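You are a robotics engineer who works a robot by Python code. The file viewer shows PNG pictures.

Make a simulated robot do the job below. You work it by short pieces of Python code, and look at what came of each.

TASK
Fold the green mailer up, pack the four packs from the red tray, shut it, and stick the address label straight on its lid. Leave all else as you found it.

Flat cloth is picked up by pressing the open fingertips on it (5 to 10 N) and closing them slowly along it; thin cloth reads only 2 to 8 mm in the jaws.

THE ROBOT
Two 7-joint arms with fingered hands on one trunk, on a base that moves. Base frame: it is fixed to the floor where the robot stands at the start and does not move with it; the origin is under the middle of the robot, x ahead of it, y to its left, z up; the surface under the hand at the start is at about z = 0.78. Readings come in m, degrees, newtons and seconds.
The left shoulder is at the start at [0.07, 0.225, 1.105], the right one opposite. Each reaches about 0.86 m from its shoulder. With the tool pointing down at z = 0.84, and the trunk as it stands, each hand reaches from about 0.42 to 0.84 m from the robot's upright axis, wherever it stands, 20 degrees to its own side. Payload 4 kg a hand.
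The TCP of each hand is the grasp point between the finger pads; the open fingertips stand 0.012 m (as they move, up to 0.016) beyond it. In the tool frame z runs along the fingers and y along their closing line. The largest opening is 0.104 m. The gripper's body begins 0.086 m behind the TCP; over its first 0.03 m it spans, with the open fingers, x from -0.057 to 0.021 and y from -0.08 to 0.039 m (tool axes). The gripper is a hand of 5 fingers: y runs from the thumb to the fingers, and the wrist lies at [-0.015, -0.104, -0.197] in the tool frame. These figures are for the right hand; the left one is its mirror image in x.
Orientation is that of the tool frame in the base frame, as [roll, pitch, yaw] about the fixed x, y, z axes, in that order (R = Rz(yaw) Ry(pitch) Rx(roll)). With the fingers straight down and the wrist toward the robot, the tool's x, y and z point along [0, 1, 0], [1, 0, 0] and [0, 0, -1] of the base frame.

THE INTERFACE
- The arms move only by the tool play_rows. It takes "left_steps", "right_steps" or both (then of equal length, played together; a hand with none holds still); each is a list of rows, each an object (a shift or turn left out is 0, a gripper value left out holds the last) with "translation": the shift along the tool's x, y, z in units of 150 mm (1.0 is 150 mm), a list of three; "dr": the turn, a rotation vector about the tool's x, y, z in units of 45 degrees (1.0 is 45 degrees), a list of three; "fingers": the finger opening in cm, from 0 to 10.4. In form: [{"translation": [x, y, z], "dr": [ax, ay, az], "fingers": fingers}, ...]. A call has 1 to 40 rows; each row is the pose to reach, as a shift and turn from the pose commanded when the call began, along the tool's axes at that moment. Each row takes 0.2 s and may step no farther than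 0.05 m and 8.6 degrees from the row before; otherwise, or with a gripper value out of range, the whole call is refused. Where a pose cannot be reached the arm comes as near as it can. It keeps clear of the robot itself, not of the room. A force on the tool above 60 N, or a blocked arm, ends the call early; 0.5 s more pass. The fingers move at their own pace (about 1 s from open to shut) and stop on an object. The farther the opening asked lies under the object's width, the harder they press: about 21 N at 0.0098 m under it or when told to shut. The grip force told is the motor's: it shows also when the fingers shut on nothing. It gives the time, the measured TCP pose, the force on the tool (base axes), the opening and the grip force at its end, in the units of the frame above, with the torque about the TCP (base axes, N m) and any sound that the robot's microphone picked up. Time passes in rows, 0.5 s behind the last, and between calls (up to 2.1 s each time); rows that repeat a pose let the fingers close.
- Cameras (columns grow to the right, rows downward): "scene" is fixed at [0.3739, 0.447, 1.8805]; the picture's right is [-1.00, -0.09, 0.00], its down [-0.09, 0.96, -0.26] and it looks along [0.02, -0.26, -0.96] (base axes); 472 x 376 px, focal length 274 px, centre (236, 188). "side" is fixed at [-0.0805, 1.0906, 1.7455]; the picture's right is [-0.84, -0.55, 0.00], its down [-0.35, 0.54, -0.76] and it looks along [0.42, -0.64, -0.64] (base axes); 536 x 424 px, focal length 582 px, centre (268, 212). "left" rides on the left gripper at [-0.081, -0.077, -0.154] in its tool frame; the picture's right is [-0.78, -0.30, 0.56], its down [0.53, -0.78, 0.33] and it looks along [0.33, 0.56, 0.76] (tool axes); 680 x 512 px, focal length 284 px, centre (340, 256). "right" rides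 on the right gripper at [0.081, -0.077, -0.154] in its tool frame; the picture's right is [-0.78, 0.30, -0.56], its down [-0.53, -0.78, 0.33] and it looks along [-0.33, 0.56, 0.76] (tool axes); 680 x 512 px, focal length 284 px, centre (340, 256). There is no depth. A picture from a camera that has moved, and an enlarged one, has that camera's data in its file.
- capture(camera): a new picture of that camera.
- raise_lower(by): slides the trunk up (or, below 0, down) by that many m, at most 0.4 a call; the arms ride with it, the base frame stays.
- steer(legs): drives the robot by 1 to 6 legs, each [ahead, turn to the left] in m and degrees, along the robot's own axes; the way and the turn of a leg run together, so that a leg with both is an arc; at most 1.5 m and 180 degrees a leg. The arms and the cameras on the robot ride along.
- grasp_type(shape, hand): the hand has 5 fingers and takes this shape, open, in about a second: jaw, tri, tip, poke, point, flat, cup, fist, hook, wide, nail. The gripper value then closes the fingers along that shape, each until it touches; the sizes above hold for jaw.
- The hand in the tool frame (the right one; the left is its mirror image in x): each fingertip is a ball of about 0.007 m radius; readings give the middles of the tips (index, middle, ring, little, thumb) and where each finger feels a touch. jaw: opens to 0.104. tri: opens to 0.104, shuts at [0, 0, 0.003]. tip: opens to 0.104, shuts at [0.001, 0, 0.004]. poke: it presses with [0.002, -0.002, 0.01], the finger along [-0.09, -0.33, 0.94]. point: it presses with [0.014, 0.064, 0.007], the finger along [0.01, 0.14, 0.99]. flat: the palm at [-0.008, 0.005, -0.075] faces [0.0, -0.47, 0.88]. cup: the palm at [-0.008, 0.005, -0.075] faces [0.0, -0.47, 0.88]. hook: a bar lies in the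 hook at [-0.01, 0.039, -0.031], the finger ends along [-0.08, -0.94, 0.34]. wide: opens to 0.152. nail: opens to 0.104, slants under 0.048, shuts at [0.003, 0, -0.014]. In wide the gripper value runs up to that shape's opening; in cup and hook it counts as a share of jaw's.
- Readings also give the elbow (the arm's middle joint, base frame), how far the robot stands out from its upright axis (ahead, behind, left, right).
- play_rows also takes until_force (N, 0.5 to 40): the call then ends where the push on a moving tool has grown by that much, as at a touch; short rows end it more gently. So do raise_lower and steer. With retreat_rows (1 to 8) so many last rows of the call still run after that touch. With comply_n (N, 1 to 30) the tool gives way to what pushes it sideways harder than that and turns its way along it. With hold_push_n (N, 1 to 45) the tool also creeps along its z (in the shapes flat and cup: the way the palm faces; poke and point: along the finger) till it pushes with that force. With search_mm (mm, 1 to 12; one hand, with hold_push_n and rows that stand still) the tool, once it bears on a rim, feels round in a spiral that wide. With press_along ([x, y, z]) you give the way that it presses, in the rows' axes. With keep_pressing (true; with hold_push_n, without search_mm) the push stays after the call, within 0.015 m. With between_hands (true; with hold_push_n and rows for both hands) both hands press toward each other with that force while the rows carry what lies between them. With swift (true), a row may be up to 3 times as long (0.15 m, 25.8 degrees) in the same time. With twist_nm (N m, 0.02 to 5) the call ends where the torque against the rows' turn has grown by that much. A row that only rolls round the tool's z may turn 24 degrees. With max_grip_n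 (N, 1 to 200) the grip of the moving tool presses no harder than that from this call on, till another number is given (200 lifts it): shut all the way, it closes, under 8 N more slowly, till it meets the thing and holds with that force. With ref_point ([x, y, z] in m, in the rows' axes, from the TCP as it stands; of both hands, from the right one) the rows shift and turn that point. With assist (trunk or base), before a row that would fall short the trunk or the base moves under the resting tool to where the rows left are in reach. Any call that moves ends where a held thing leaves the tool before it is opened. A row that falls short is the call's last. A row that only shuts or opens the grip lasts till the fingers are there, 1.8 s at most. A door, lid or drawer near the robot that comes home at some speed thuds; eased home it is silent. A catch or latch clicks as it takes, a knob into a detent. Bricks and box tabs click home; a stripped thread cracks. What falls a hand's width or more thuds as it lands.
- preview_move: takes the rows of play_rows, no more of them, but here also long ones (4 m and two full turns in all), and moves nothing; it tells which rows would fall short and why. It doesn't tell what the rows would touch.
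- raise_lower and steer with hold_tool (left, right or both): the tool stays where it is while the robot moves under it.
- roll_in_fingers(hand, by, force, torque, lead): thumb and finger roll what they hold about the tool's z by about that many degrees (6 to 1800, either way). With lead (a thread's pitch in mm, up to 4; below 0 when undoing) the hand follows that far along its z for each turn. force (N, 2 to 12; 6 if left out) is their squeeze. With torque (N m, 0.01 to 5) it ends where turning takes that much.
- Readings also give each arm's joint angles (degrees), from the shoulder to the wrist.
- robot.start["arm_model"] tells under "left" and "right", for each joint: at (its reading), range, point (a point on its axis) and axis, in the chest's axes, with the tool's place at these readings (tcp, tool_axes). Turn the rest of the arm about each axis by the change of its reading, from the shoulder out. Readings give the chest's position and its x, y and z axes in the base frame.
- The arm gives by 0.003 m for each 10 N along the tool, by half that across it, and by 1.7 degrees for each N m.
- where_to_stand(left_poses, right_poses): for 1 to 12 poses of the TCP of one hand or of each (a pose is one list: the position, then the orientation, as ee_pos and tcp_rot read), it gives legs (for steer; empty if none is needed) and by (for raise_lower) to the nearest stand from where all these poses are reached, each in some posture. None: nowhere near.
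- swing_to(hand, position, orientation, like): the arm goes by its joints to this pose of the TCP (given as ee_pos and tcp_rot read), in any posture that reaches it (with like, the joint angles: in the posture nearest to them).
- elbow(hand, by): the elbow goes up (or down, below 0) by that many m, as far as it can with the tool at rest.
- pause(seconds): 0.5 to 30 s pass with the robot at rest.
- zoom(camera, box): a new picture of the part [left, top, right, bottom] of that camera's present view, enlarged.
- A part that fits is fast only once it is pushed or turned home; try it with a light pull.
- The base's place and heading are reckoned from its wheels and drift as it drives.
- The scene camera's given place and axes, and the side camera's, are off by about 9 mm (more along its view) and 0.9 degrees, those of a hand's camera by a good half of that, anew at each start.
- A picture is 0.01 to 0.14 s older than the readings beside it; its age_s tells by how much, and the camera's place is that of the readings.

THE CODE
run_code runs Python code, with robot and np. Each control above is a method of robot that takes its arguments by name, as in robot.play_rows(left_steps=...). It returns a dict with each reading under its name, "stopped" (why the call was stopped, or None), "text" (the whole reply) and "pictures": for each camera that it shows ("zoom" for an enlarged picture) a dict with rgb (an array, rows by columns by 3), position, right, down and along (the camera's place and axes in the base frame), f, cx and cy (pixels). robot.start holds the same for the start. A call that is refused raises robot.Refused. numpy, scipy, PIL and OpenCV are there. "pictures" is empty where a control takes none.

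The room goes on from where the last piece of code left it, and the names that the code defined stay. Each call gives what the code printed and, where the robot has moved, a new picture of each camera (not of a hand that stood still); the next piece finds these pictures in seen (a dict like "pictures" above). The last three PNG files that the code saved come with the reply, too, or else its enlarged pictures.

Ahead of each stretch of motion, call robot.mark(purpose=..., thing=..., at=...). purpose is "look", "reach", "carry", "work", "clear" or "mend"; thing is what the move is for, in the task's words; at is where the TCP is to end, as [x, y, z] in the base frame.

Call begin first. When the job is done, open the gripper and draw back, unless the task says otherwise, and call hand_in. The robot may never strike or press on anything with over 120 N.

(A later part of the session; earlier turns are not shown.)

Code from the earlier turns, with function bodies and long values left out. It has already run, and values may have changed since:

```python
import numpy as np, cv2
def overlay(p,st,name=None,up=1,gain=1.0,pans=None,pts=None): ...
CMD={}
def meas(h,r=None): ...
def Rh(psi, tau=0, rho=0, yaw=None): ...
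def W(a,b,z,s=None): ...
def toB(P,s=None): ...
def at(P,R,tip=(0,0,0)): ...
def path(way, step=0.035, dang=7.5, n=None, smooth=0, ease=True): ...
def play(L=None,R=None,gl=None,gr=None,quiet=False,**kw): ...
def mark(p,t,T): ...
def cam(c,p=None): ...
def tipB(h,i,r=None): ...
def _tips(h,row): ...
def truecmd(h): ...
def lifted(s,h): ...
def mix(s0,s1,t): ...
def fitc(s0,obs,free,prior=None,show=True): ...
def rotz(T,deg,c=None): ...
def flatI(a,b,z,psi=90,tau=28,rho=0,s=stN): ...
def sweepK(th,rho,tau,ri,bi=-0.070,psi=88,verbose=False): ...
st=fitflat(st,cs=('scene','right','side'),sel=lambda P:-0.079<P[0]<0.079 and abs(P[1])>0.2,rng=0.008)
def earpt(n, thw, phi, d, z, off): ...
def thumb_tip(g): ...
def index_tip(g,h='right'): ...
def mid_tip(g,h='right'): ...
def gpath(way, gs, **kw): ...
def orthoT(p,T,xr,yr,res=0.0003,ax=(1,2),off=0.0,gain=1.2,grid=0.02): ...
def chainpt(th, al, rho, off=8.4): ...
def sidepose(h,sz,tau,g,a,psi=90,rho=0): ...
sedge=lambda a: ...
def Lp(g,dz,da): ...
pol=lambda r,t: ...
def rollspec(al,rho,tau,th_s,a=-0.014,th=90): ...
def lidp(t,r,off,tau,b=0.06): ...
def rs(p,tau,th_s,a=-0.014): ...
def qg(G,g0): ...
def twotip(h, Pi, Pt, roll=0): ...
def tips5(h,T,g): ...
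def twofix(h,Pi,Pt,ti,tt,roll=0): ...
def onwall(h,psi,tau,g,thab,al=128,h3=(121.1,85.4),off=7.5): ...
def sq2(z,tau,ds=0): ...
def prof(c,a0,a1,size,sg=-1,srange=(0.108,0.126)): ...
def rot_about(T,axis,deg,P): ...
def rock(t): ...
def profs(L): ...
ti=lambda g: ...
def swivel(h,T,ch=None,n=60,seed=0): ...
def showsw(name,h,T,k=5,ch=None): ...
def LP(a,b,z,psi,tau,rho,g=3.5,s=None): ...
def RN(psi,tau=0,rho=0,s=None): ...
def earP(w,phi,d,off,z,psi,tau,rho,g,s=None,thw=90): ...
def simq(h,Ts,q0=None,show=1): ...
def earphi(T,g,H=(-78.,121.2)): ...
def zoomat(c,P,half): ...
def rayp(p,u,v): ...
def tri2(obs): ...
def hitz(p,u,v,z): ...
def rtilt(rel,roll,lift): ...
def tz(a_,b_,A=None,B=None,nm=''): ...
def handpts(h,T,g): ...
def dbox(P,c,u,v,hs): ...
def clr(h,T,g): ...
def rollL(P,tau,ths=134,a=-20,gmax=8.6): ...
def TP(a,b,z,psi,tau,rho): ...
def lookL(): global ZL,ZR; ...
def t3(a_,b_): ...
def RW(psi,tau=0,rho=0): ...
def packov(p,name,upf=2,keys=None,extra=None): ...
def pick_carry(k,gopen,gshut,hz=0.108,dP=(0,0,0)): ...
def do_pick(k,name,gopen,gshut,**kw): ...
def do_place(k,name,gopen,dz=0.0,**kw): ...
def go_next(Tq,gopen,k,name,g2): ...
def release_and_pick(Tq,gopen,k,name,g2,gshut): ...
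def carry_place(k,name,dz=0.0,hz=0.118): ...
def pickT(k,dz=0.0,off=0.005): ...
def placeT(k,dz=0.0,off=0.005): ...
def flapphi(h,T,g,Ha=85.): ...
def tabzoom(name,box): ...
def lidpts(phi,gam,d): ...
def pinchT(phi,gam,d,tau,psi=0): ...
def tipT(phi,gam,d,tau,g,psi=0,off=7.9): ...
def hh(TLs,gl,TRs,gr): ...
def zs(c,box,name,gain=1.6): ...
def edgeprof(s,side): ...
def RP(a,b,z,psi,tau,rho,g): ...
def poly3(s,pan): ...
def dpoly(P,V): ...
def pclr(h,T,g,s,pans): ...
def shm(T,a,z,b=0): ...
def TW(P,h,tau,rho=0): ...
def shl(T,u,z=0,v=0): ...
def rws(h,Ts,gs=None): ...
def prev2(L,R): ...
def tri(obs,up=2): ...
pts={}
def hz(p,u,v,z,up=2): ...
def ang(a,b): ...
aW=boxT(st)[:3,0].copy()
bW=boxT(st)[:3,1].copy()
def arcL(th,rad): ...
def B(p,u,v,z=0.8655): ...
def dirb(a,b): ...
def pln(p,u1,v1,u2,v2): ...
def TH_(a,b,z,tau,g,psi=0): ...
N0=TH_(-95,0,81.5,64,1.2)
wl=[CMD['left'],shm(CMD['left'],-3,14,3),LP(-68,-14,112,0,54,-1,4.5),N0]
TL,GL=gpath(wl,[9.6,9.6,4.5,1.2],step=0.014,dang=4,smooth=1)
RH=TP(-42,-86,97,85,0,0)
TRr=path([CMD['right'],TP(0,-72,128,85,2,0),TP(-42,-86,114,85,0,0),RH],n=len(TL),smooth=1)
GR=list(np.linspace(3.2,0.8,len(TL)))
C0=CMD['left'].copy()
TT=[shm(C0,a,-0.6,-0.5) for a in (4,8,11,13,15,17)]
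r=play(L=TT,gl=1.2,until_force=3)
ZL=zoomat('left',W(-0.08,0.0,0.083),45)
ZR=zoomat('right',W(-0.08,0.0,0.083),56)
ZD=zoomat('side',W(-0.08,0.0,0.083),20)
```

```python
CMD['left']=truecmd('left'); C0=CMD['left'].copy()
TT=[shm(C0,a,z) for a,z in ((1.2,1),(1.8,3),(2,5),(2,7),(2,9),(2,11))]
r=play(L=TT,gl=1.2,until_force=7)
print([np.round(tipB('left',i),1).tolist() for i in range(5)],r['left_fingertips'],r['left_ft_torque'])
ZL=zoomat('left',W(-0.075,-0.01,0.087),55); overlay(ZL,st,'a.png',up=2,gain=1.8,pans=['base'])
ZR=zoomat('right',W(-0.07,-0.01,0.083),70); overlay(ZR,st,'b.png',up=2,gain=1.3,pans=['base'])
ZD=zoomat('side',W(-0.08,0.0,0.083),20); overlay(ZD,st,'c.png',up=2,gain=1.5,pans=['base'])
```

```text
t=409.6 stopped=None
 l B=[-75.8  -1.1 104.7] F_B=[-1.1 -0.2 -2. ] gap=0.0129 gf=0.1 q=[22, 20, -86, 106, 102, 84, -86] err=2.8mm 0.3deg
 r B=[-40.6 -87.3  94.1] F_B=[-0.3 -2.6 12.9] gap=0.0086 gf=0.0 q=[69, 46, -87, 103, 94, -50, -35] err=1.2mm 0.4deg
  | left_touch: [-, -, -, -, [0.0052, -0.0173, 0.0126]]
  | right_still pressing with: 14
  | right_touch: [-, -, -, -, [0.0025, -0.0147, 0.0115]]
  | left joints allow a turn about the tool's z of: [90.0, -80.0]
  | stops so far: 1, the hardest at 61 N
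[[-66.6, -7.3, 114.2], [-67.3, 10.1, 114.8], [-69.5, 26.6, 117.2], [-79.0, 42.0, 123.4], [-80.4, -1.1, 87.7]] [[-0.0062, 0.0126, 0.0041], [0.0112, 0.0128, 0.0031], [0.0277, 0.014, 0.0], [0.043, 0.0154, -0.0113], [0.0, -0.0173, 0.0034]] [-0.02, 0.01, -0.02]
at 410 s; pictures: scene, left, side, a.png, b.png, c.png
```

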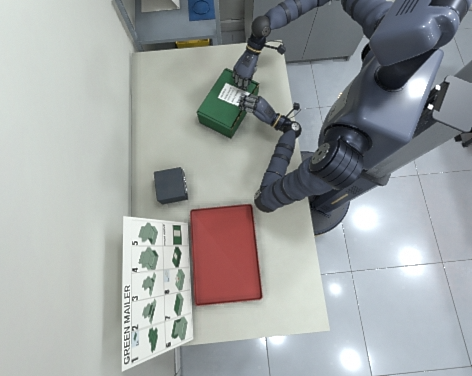

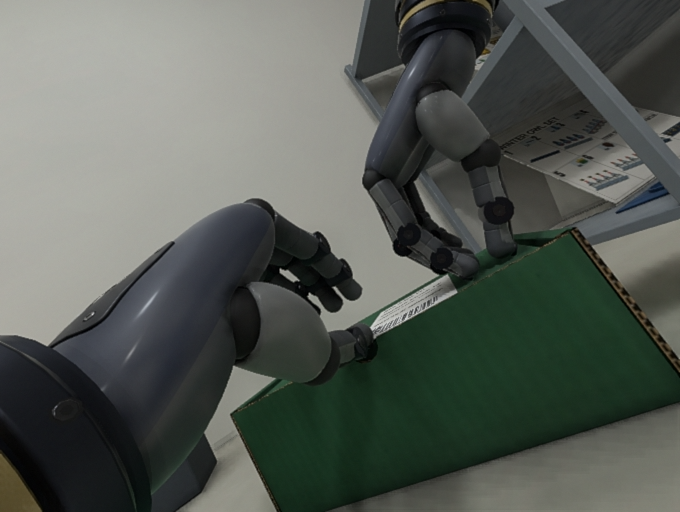

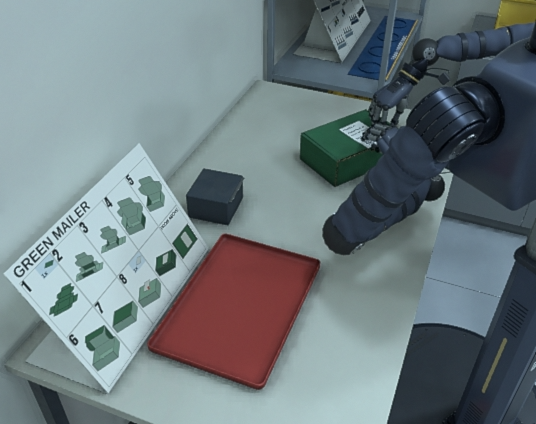

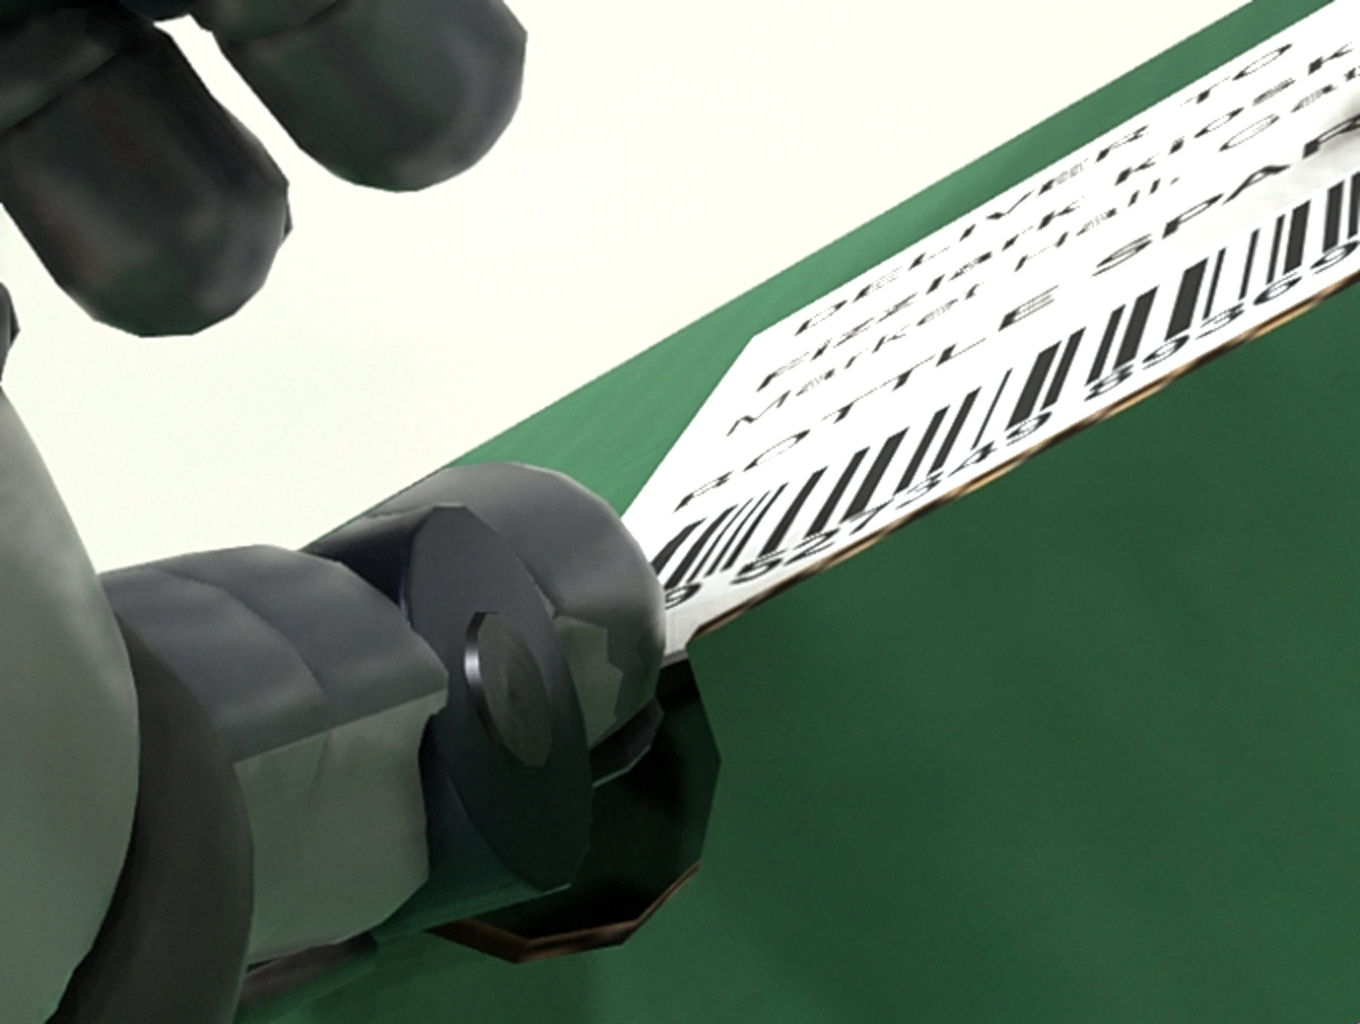

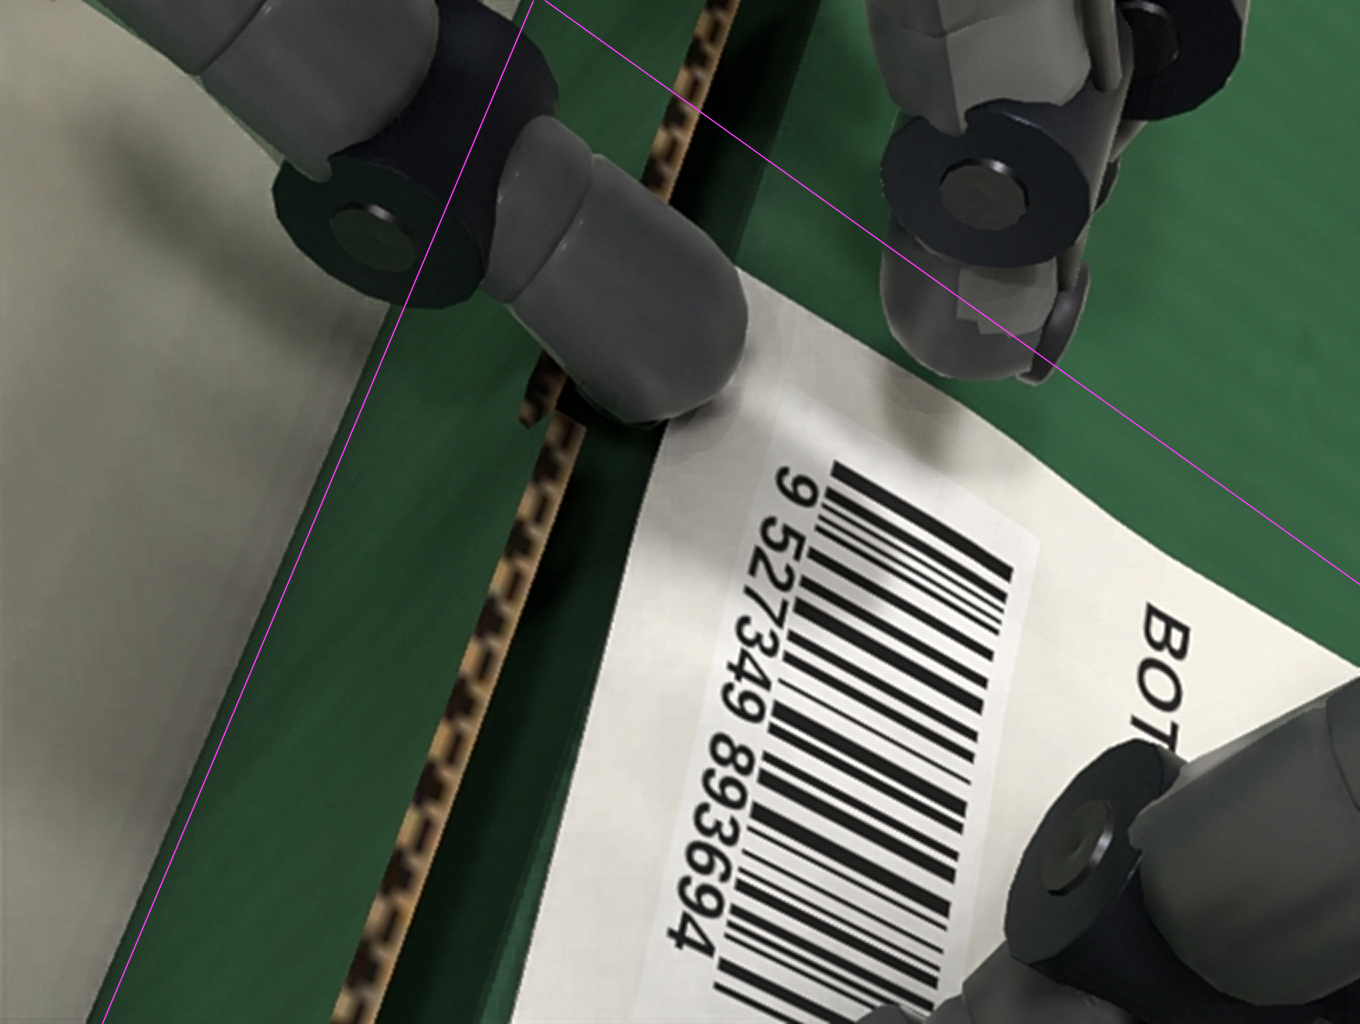

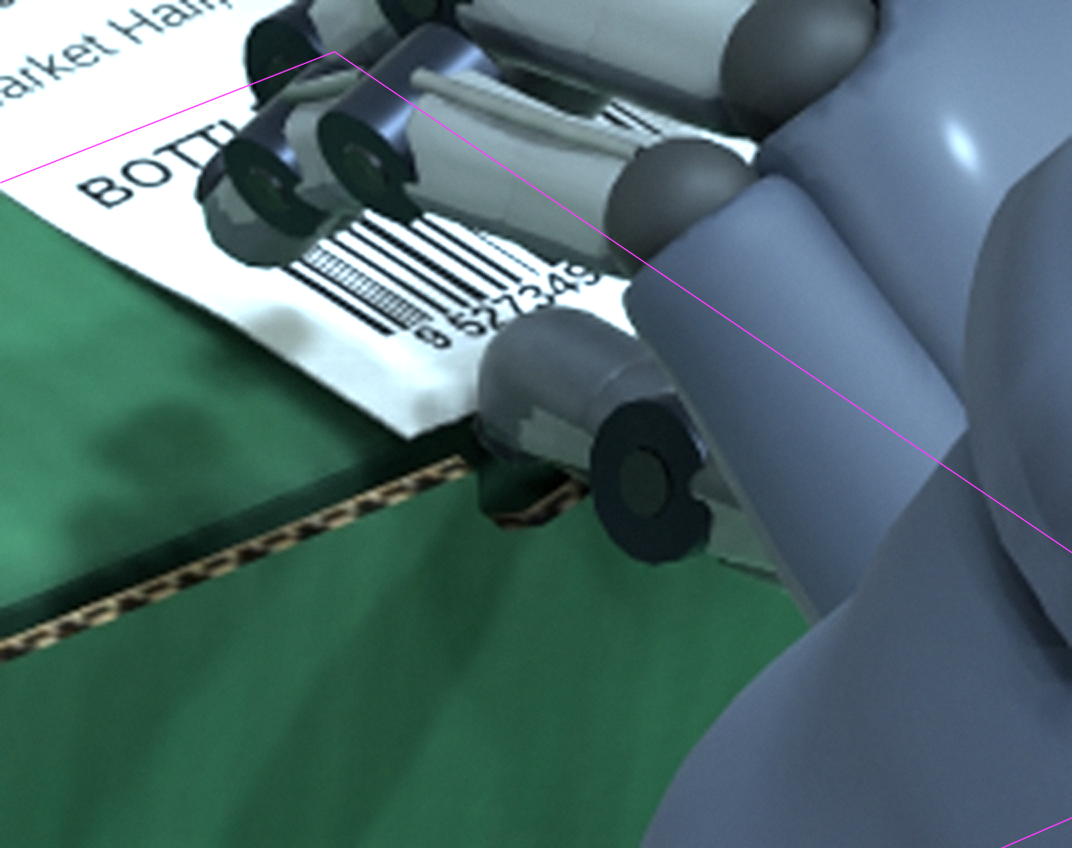

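```python
C0=CMD['left'].copy()
TT=[shm(C0,a,z) for a,z in ((1,2),(2,4),(3,6),(4,8),(5.5,10))]
r=play(L=TT,gl=1.2,until_force=7)
print([np.round(tipB('left',i),1).tolist() for i in range(5)],r['left_fingertips'],r['left_ft_torque'])
ZL=zoomat('left',W(-0.07,-0.02,0.09),70); overlay(ZL,st,'a.png',up=2,gain=1.8,pans=['base'])
ZR=zoomat('right',W(-0.06,-0.01,0.083),80); overlay(ZR,st,'b.png',up=2,gain=1.3,pans=['base'])
ZD=zoomat('side',W(-0.05,0.0,0.083),26); overlay(ZD,st,'c.png',up=2,gain=1.4,pans=['base'])
```

```text
t=411.7 stopped=None
 l B=[-67.7   0.1 115. ] F_B=[-0.4 -0.7  0.2] gap=0.0127 gf=0.1 q=[22, 20, -85, 107, 103, 83, -88] err=1.0mm 0.2deg
 r B=[-41.7 -85.   93.5] F_B=[ 0.1 -1.8 14.4] gap=0.0100 gf=0.0 q=[69, 46, -86, 102, 94, -49, -35] err=1.9mm 0.3deg
  | right_still pressing with: 14
  | right_touch: [[0.0102, 0.0114, 0.0121], -, -, -, [0.0024, -0.0151, 0.012]]
  | left joints allow a turn about the tool's z of: [90.0, -80.0]
  | stops so far: 1, the hardest at 61 N
[[-58.5, -6.1, 124.5], [-59.3, 11.3, 125.1], [-61.5, 27.8, 127.6], [-71.0, 43.1, 133.8], [-71.3, 0.0, 101.5]] [[-0.0062, 0.0126, 0.0041], [0.0112, 0.0128, 0.0031], [0.0277, 0.014, 0.0], [0.043, 0.0154, -0.0113], [-0.0001, -0.0137, 0.0027]] [-0.02, 0.01, -0.02]
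at 412 s; pictures: scene, left, side, a.png, b.png, c.png
```

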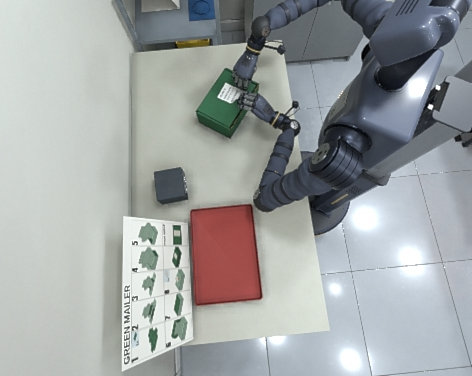

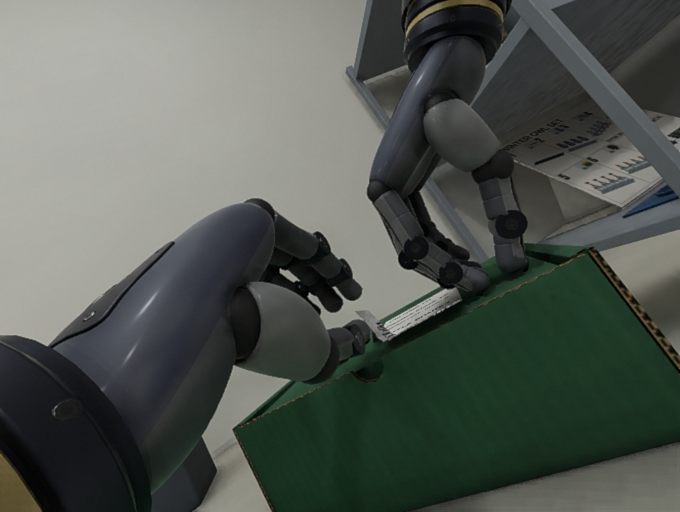

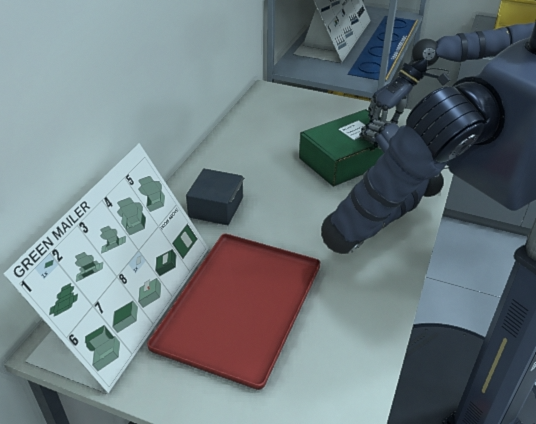

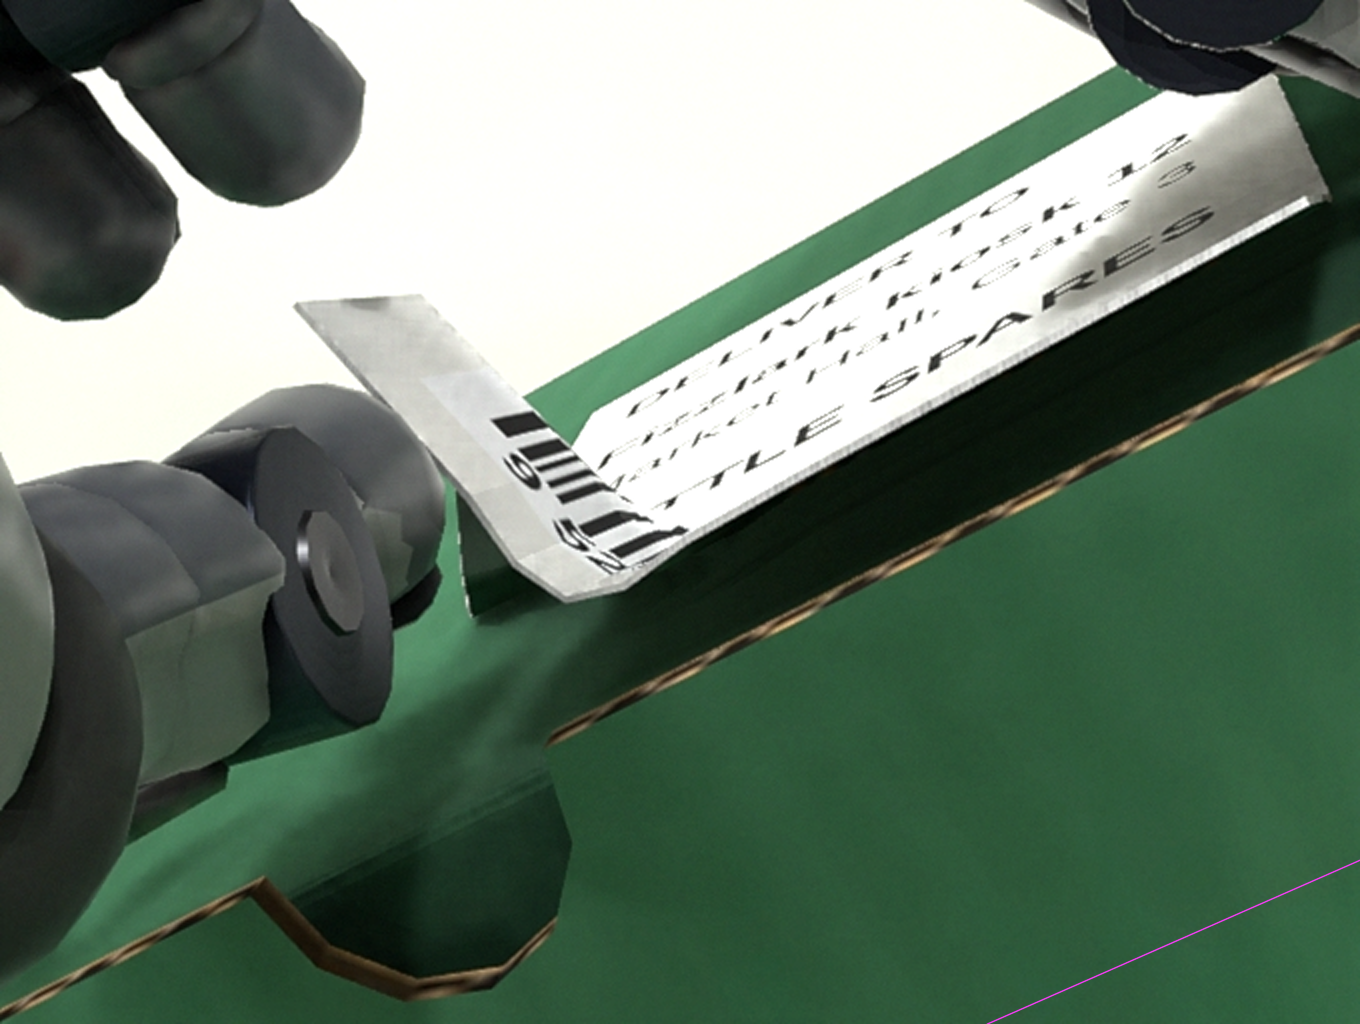

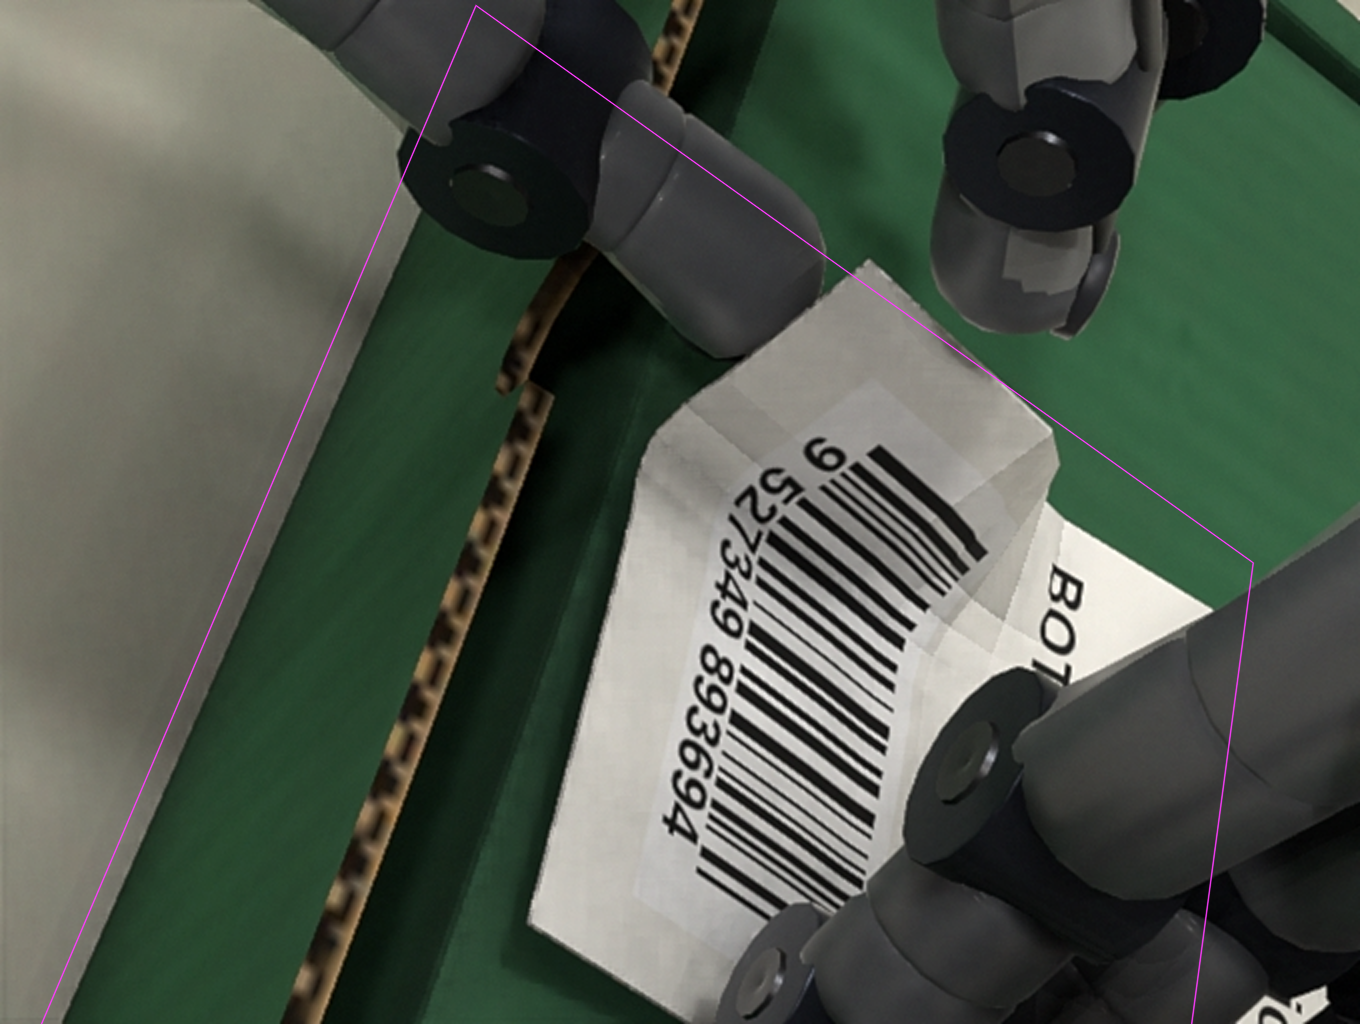

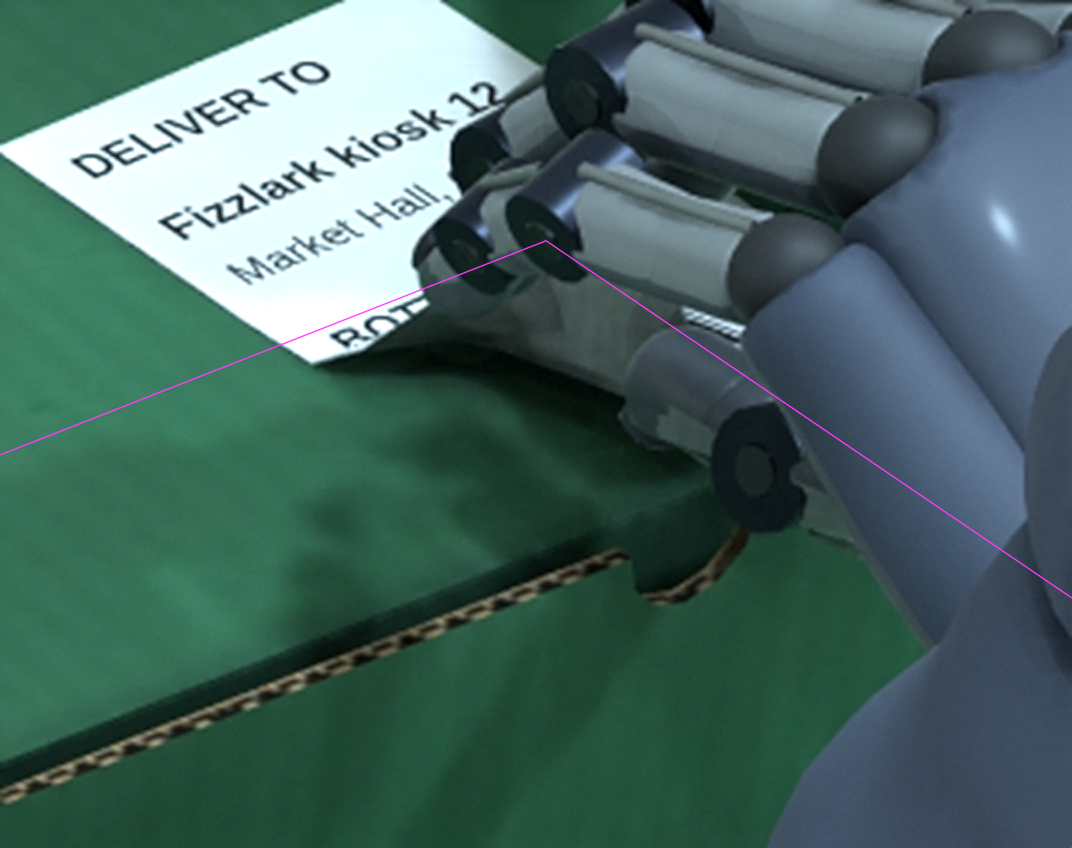

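```python
for n,o in dict(nearR=[(ZR,528,924),(ZL,1305,198)],bend=[(ZR,645,450),(ZL,566,600)],bend2=[(ZR,686,402),(ZL,512,562)],nearL=[(ZR,868,262),(ZL,295,303)],patchL=[(ZR,1053,430),(ZL,424,295)],peelL=[(ZD,313,364),(ZL,472,617)],farL=[(ZD,0,148),(ZL,595,410)]).items():
    X,e=tri(o); pts[n]=X; print(n,np.round(toB(X)*1000,1),e)
ZS=zoomat('scene',W(-0.02,-0.02,0.09),26); overlay(ZS,st,'b.png',up=2,gain=1.0,pans=['lid'])
ZL=zoomat('left',W(-0.055,-0.03,0.095),90); overlay(ZL,st,'a.png',up=2,gain=1.6,pans=['base'])
ZR=cam('right'); overlay(ZR,st,'c.png',up=2,gain=1.1,pans=['lid'])
```

```text
nearR [-65.7 -60.7  88.8] [0.2, 0.2]
bend [-68.3 -10.2  88.4] [0.3, 0.3]
bend2 [-67.6  -7.4  92.4] [0.5, 0.5]
nearL [-64.1  -2.3 113.2] [0.6, 0.6]
patchL [-39.1  -0.8 108.3] [0.9, 0.9]
peelL [-19.9  16.3  83. ] [0.5, 0.5]
farL [43.  19.2 85.2] [0.4, 0.4]
at 412 s; pictures: b.png, a.png, c.png
```

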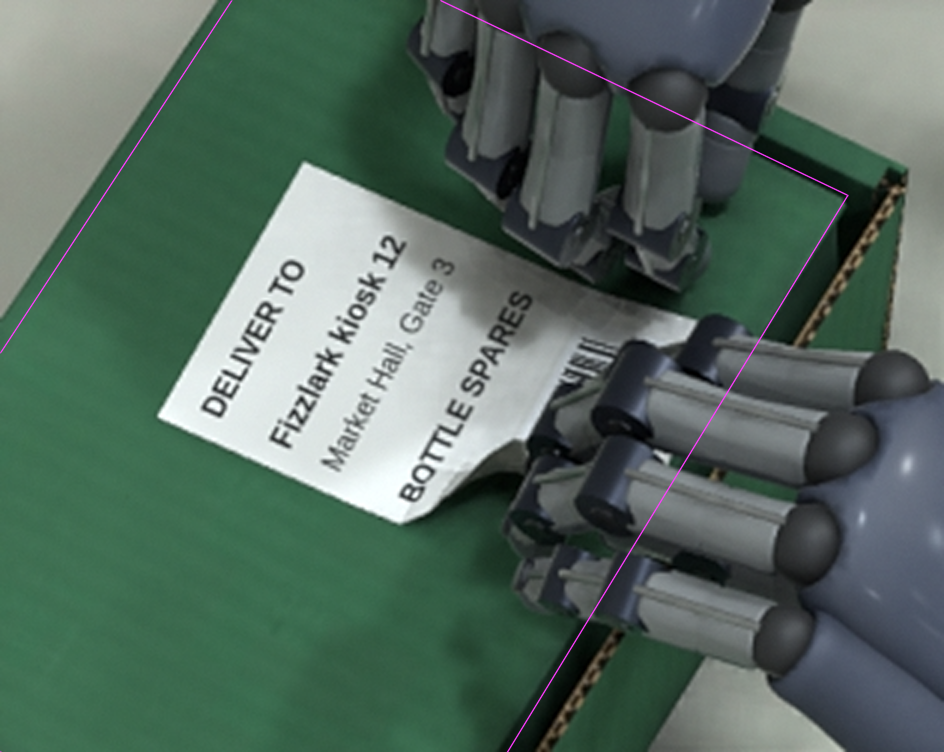

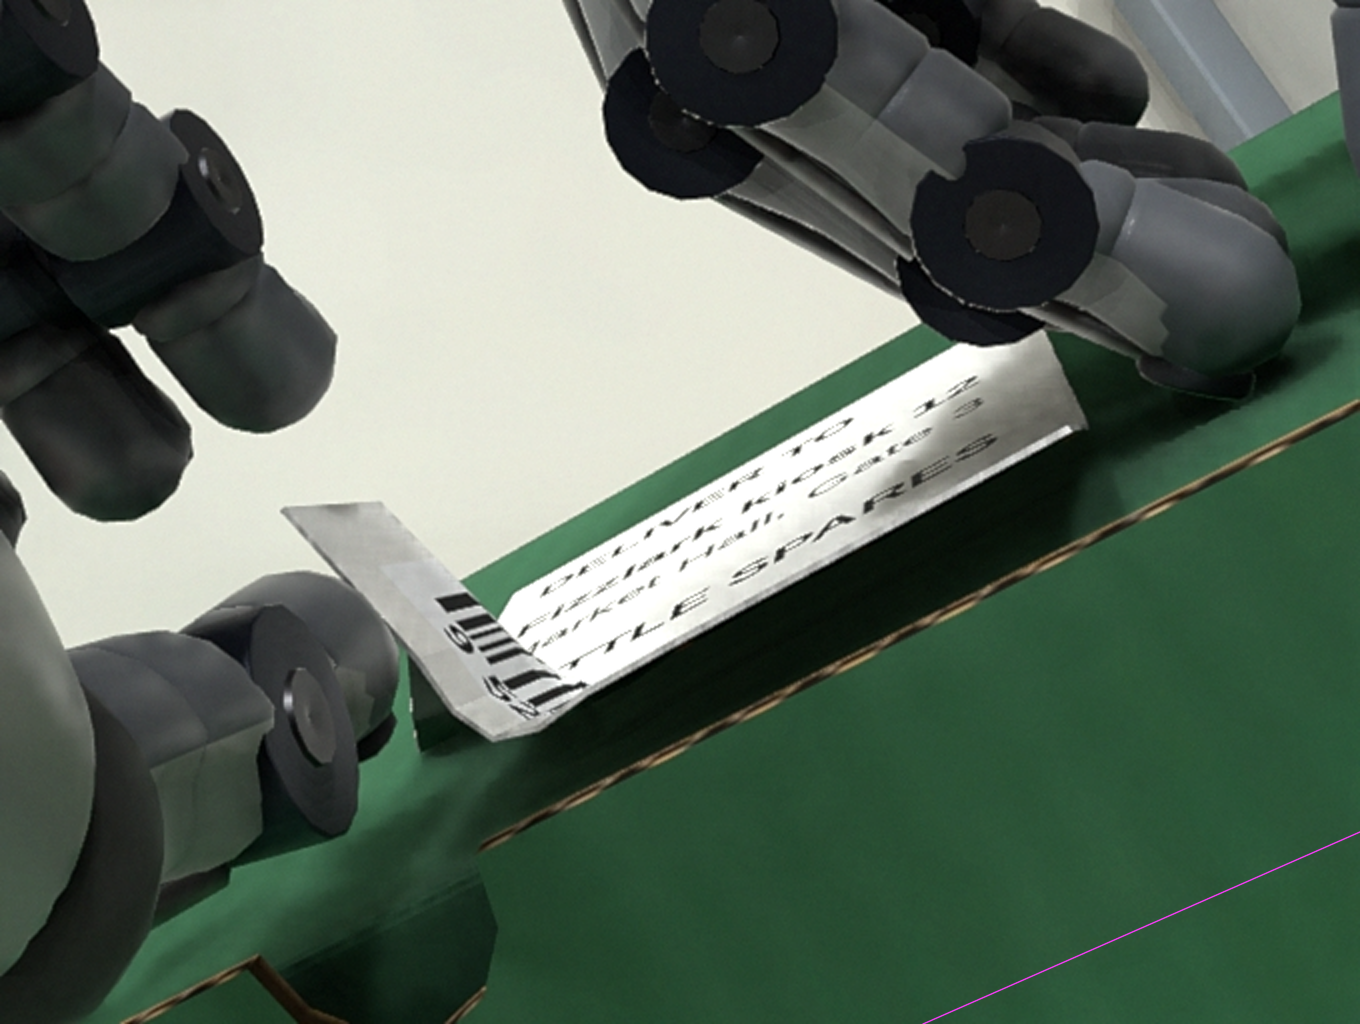

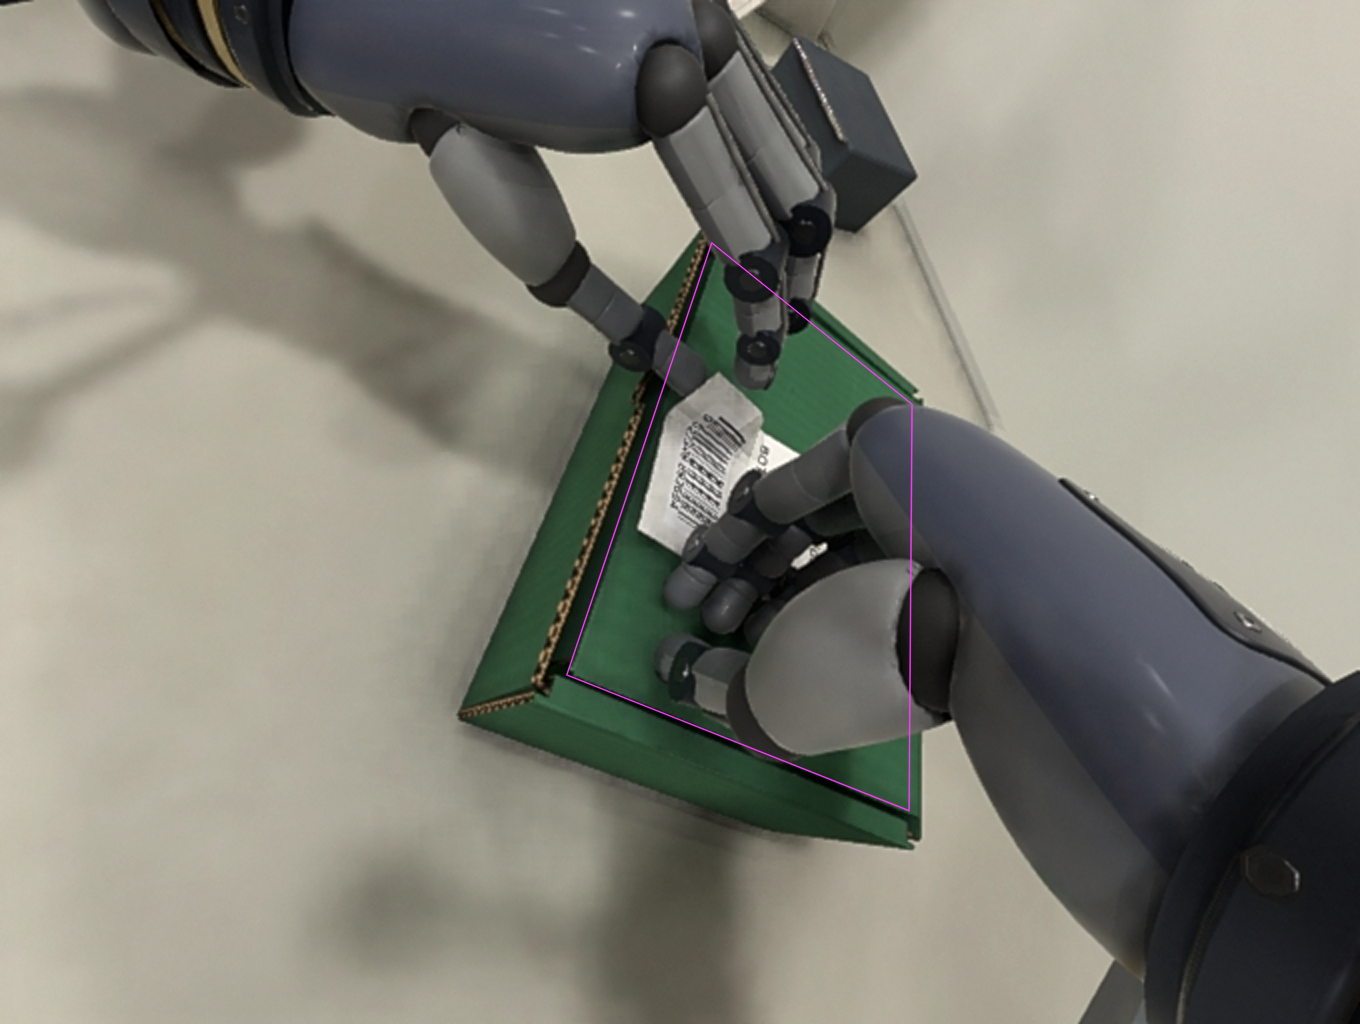

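```python
wl=[TH_(-70.5,1,98,64,1.7),TH_(-68,1.5,94.5,64,2.2),TH_(-64.5,1.5,93.5,64,2.2),TH_(-61,1.5,93.5,64,2.2)]
print([tips5('left',T,g)[0] for T,g in zip(wl,[1.7,2.2,2.2,2.2])])
mark('mend','address label (get the thumb under it)',wl[-1])
r=play(L=wl,gl=[1.7,2.2,2.2,2.2])
print([np.round(tipB('left',i),1).tolist() for i in range(5)])
def look3(c=(-0.055,-0.02,0.095),hl_=80,hr=90,hd=26):
    global ZL,ZR,ZD
    ZL=zoomat('left',W(*c),hl_); overlay(ZL,st,'a.png',up=2,gain=1.6,pans=['base'])
    ZR=zoomat('right',W(*c),hr); overlay(ZR,st,'b.png',up=2,gain=1.2,pans=['base'])
    ZD=zoomat('side',W(*c),hd); overlay(ZD,st,'c.png',up=2,gain=1.4,pans=['base'])
look3()
```

```text
[[-56, -5, 126], [-51, -5, 127], [-48, -5, 126], [-44, -5, 126]]
t=413.0 stopped=None
 l B=[-55.3   1.5 112.4] F_B=[-0.7  0.4 -0.1] gap=0.0217 gf=0.0 q=[23, 20, -84, 105, 104, 82, -86] err=0.5mm 0.2deg
 r B=[-41.2 -85.1  93.4] F_B=[ 1.8  0.2 11.5] gap=0.0108 gf=1.4 q=[69, 46, -86, 102, 94, -49, -35] err=1.5mm 0.3deg
  | right_still pressing with: 14
  | right_touch: [[0.0099, 0.0118, 0.0117], [-0.0105, 0.0076, 0.0116], -, -, [0.0039, -0.0149, 0.0125]]
  | left joints allow a turn about the tool's z of: [90.0, -80.0]
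  | stops so far: 1, the hardest at 61 N
[[-43.5, -5.0, 126.7], [-43.7, 12.7, 126.9], [-47.1, 29.6, 128.6], [-56.8, 44.7, 135.8], [-61.7, 1.3, 94.2]]
at 413 s; pictures: scene, left, side, a.png, b.png, c.png
```

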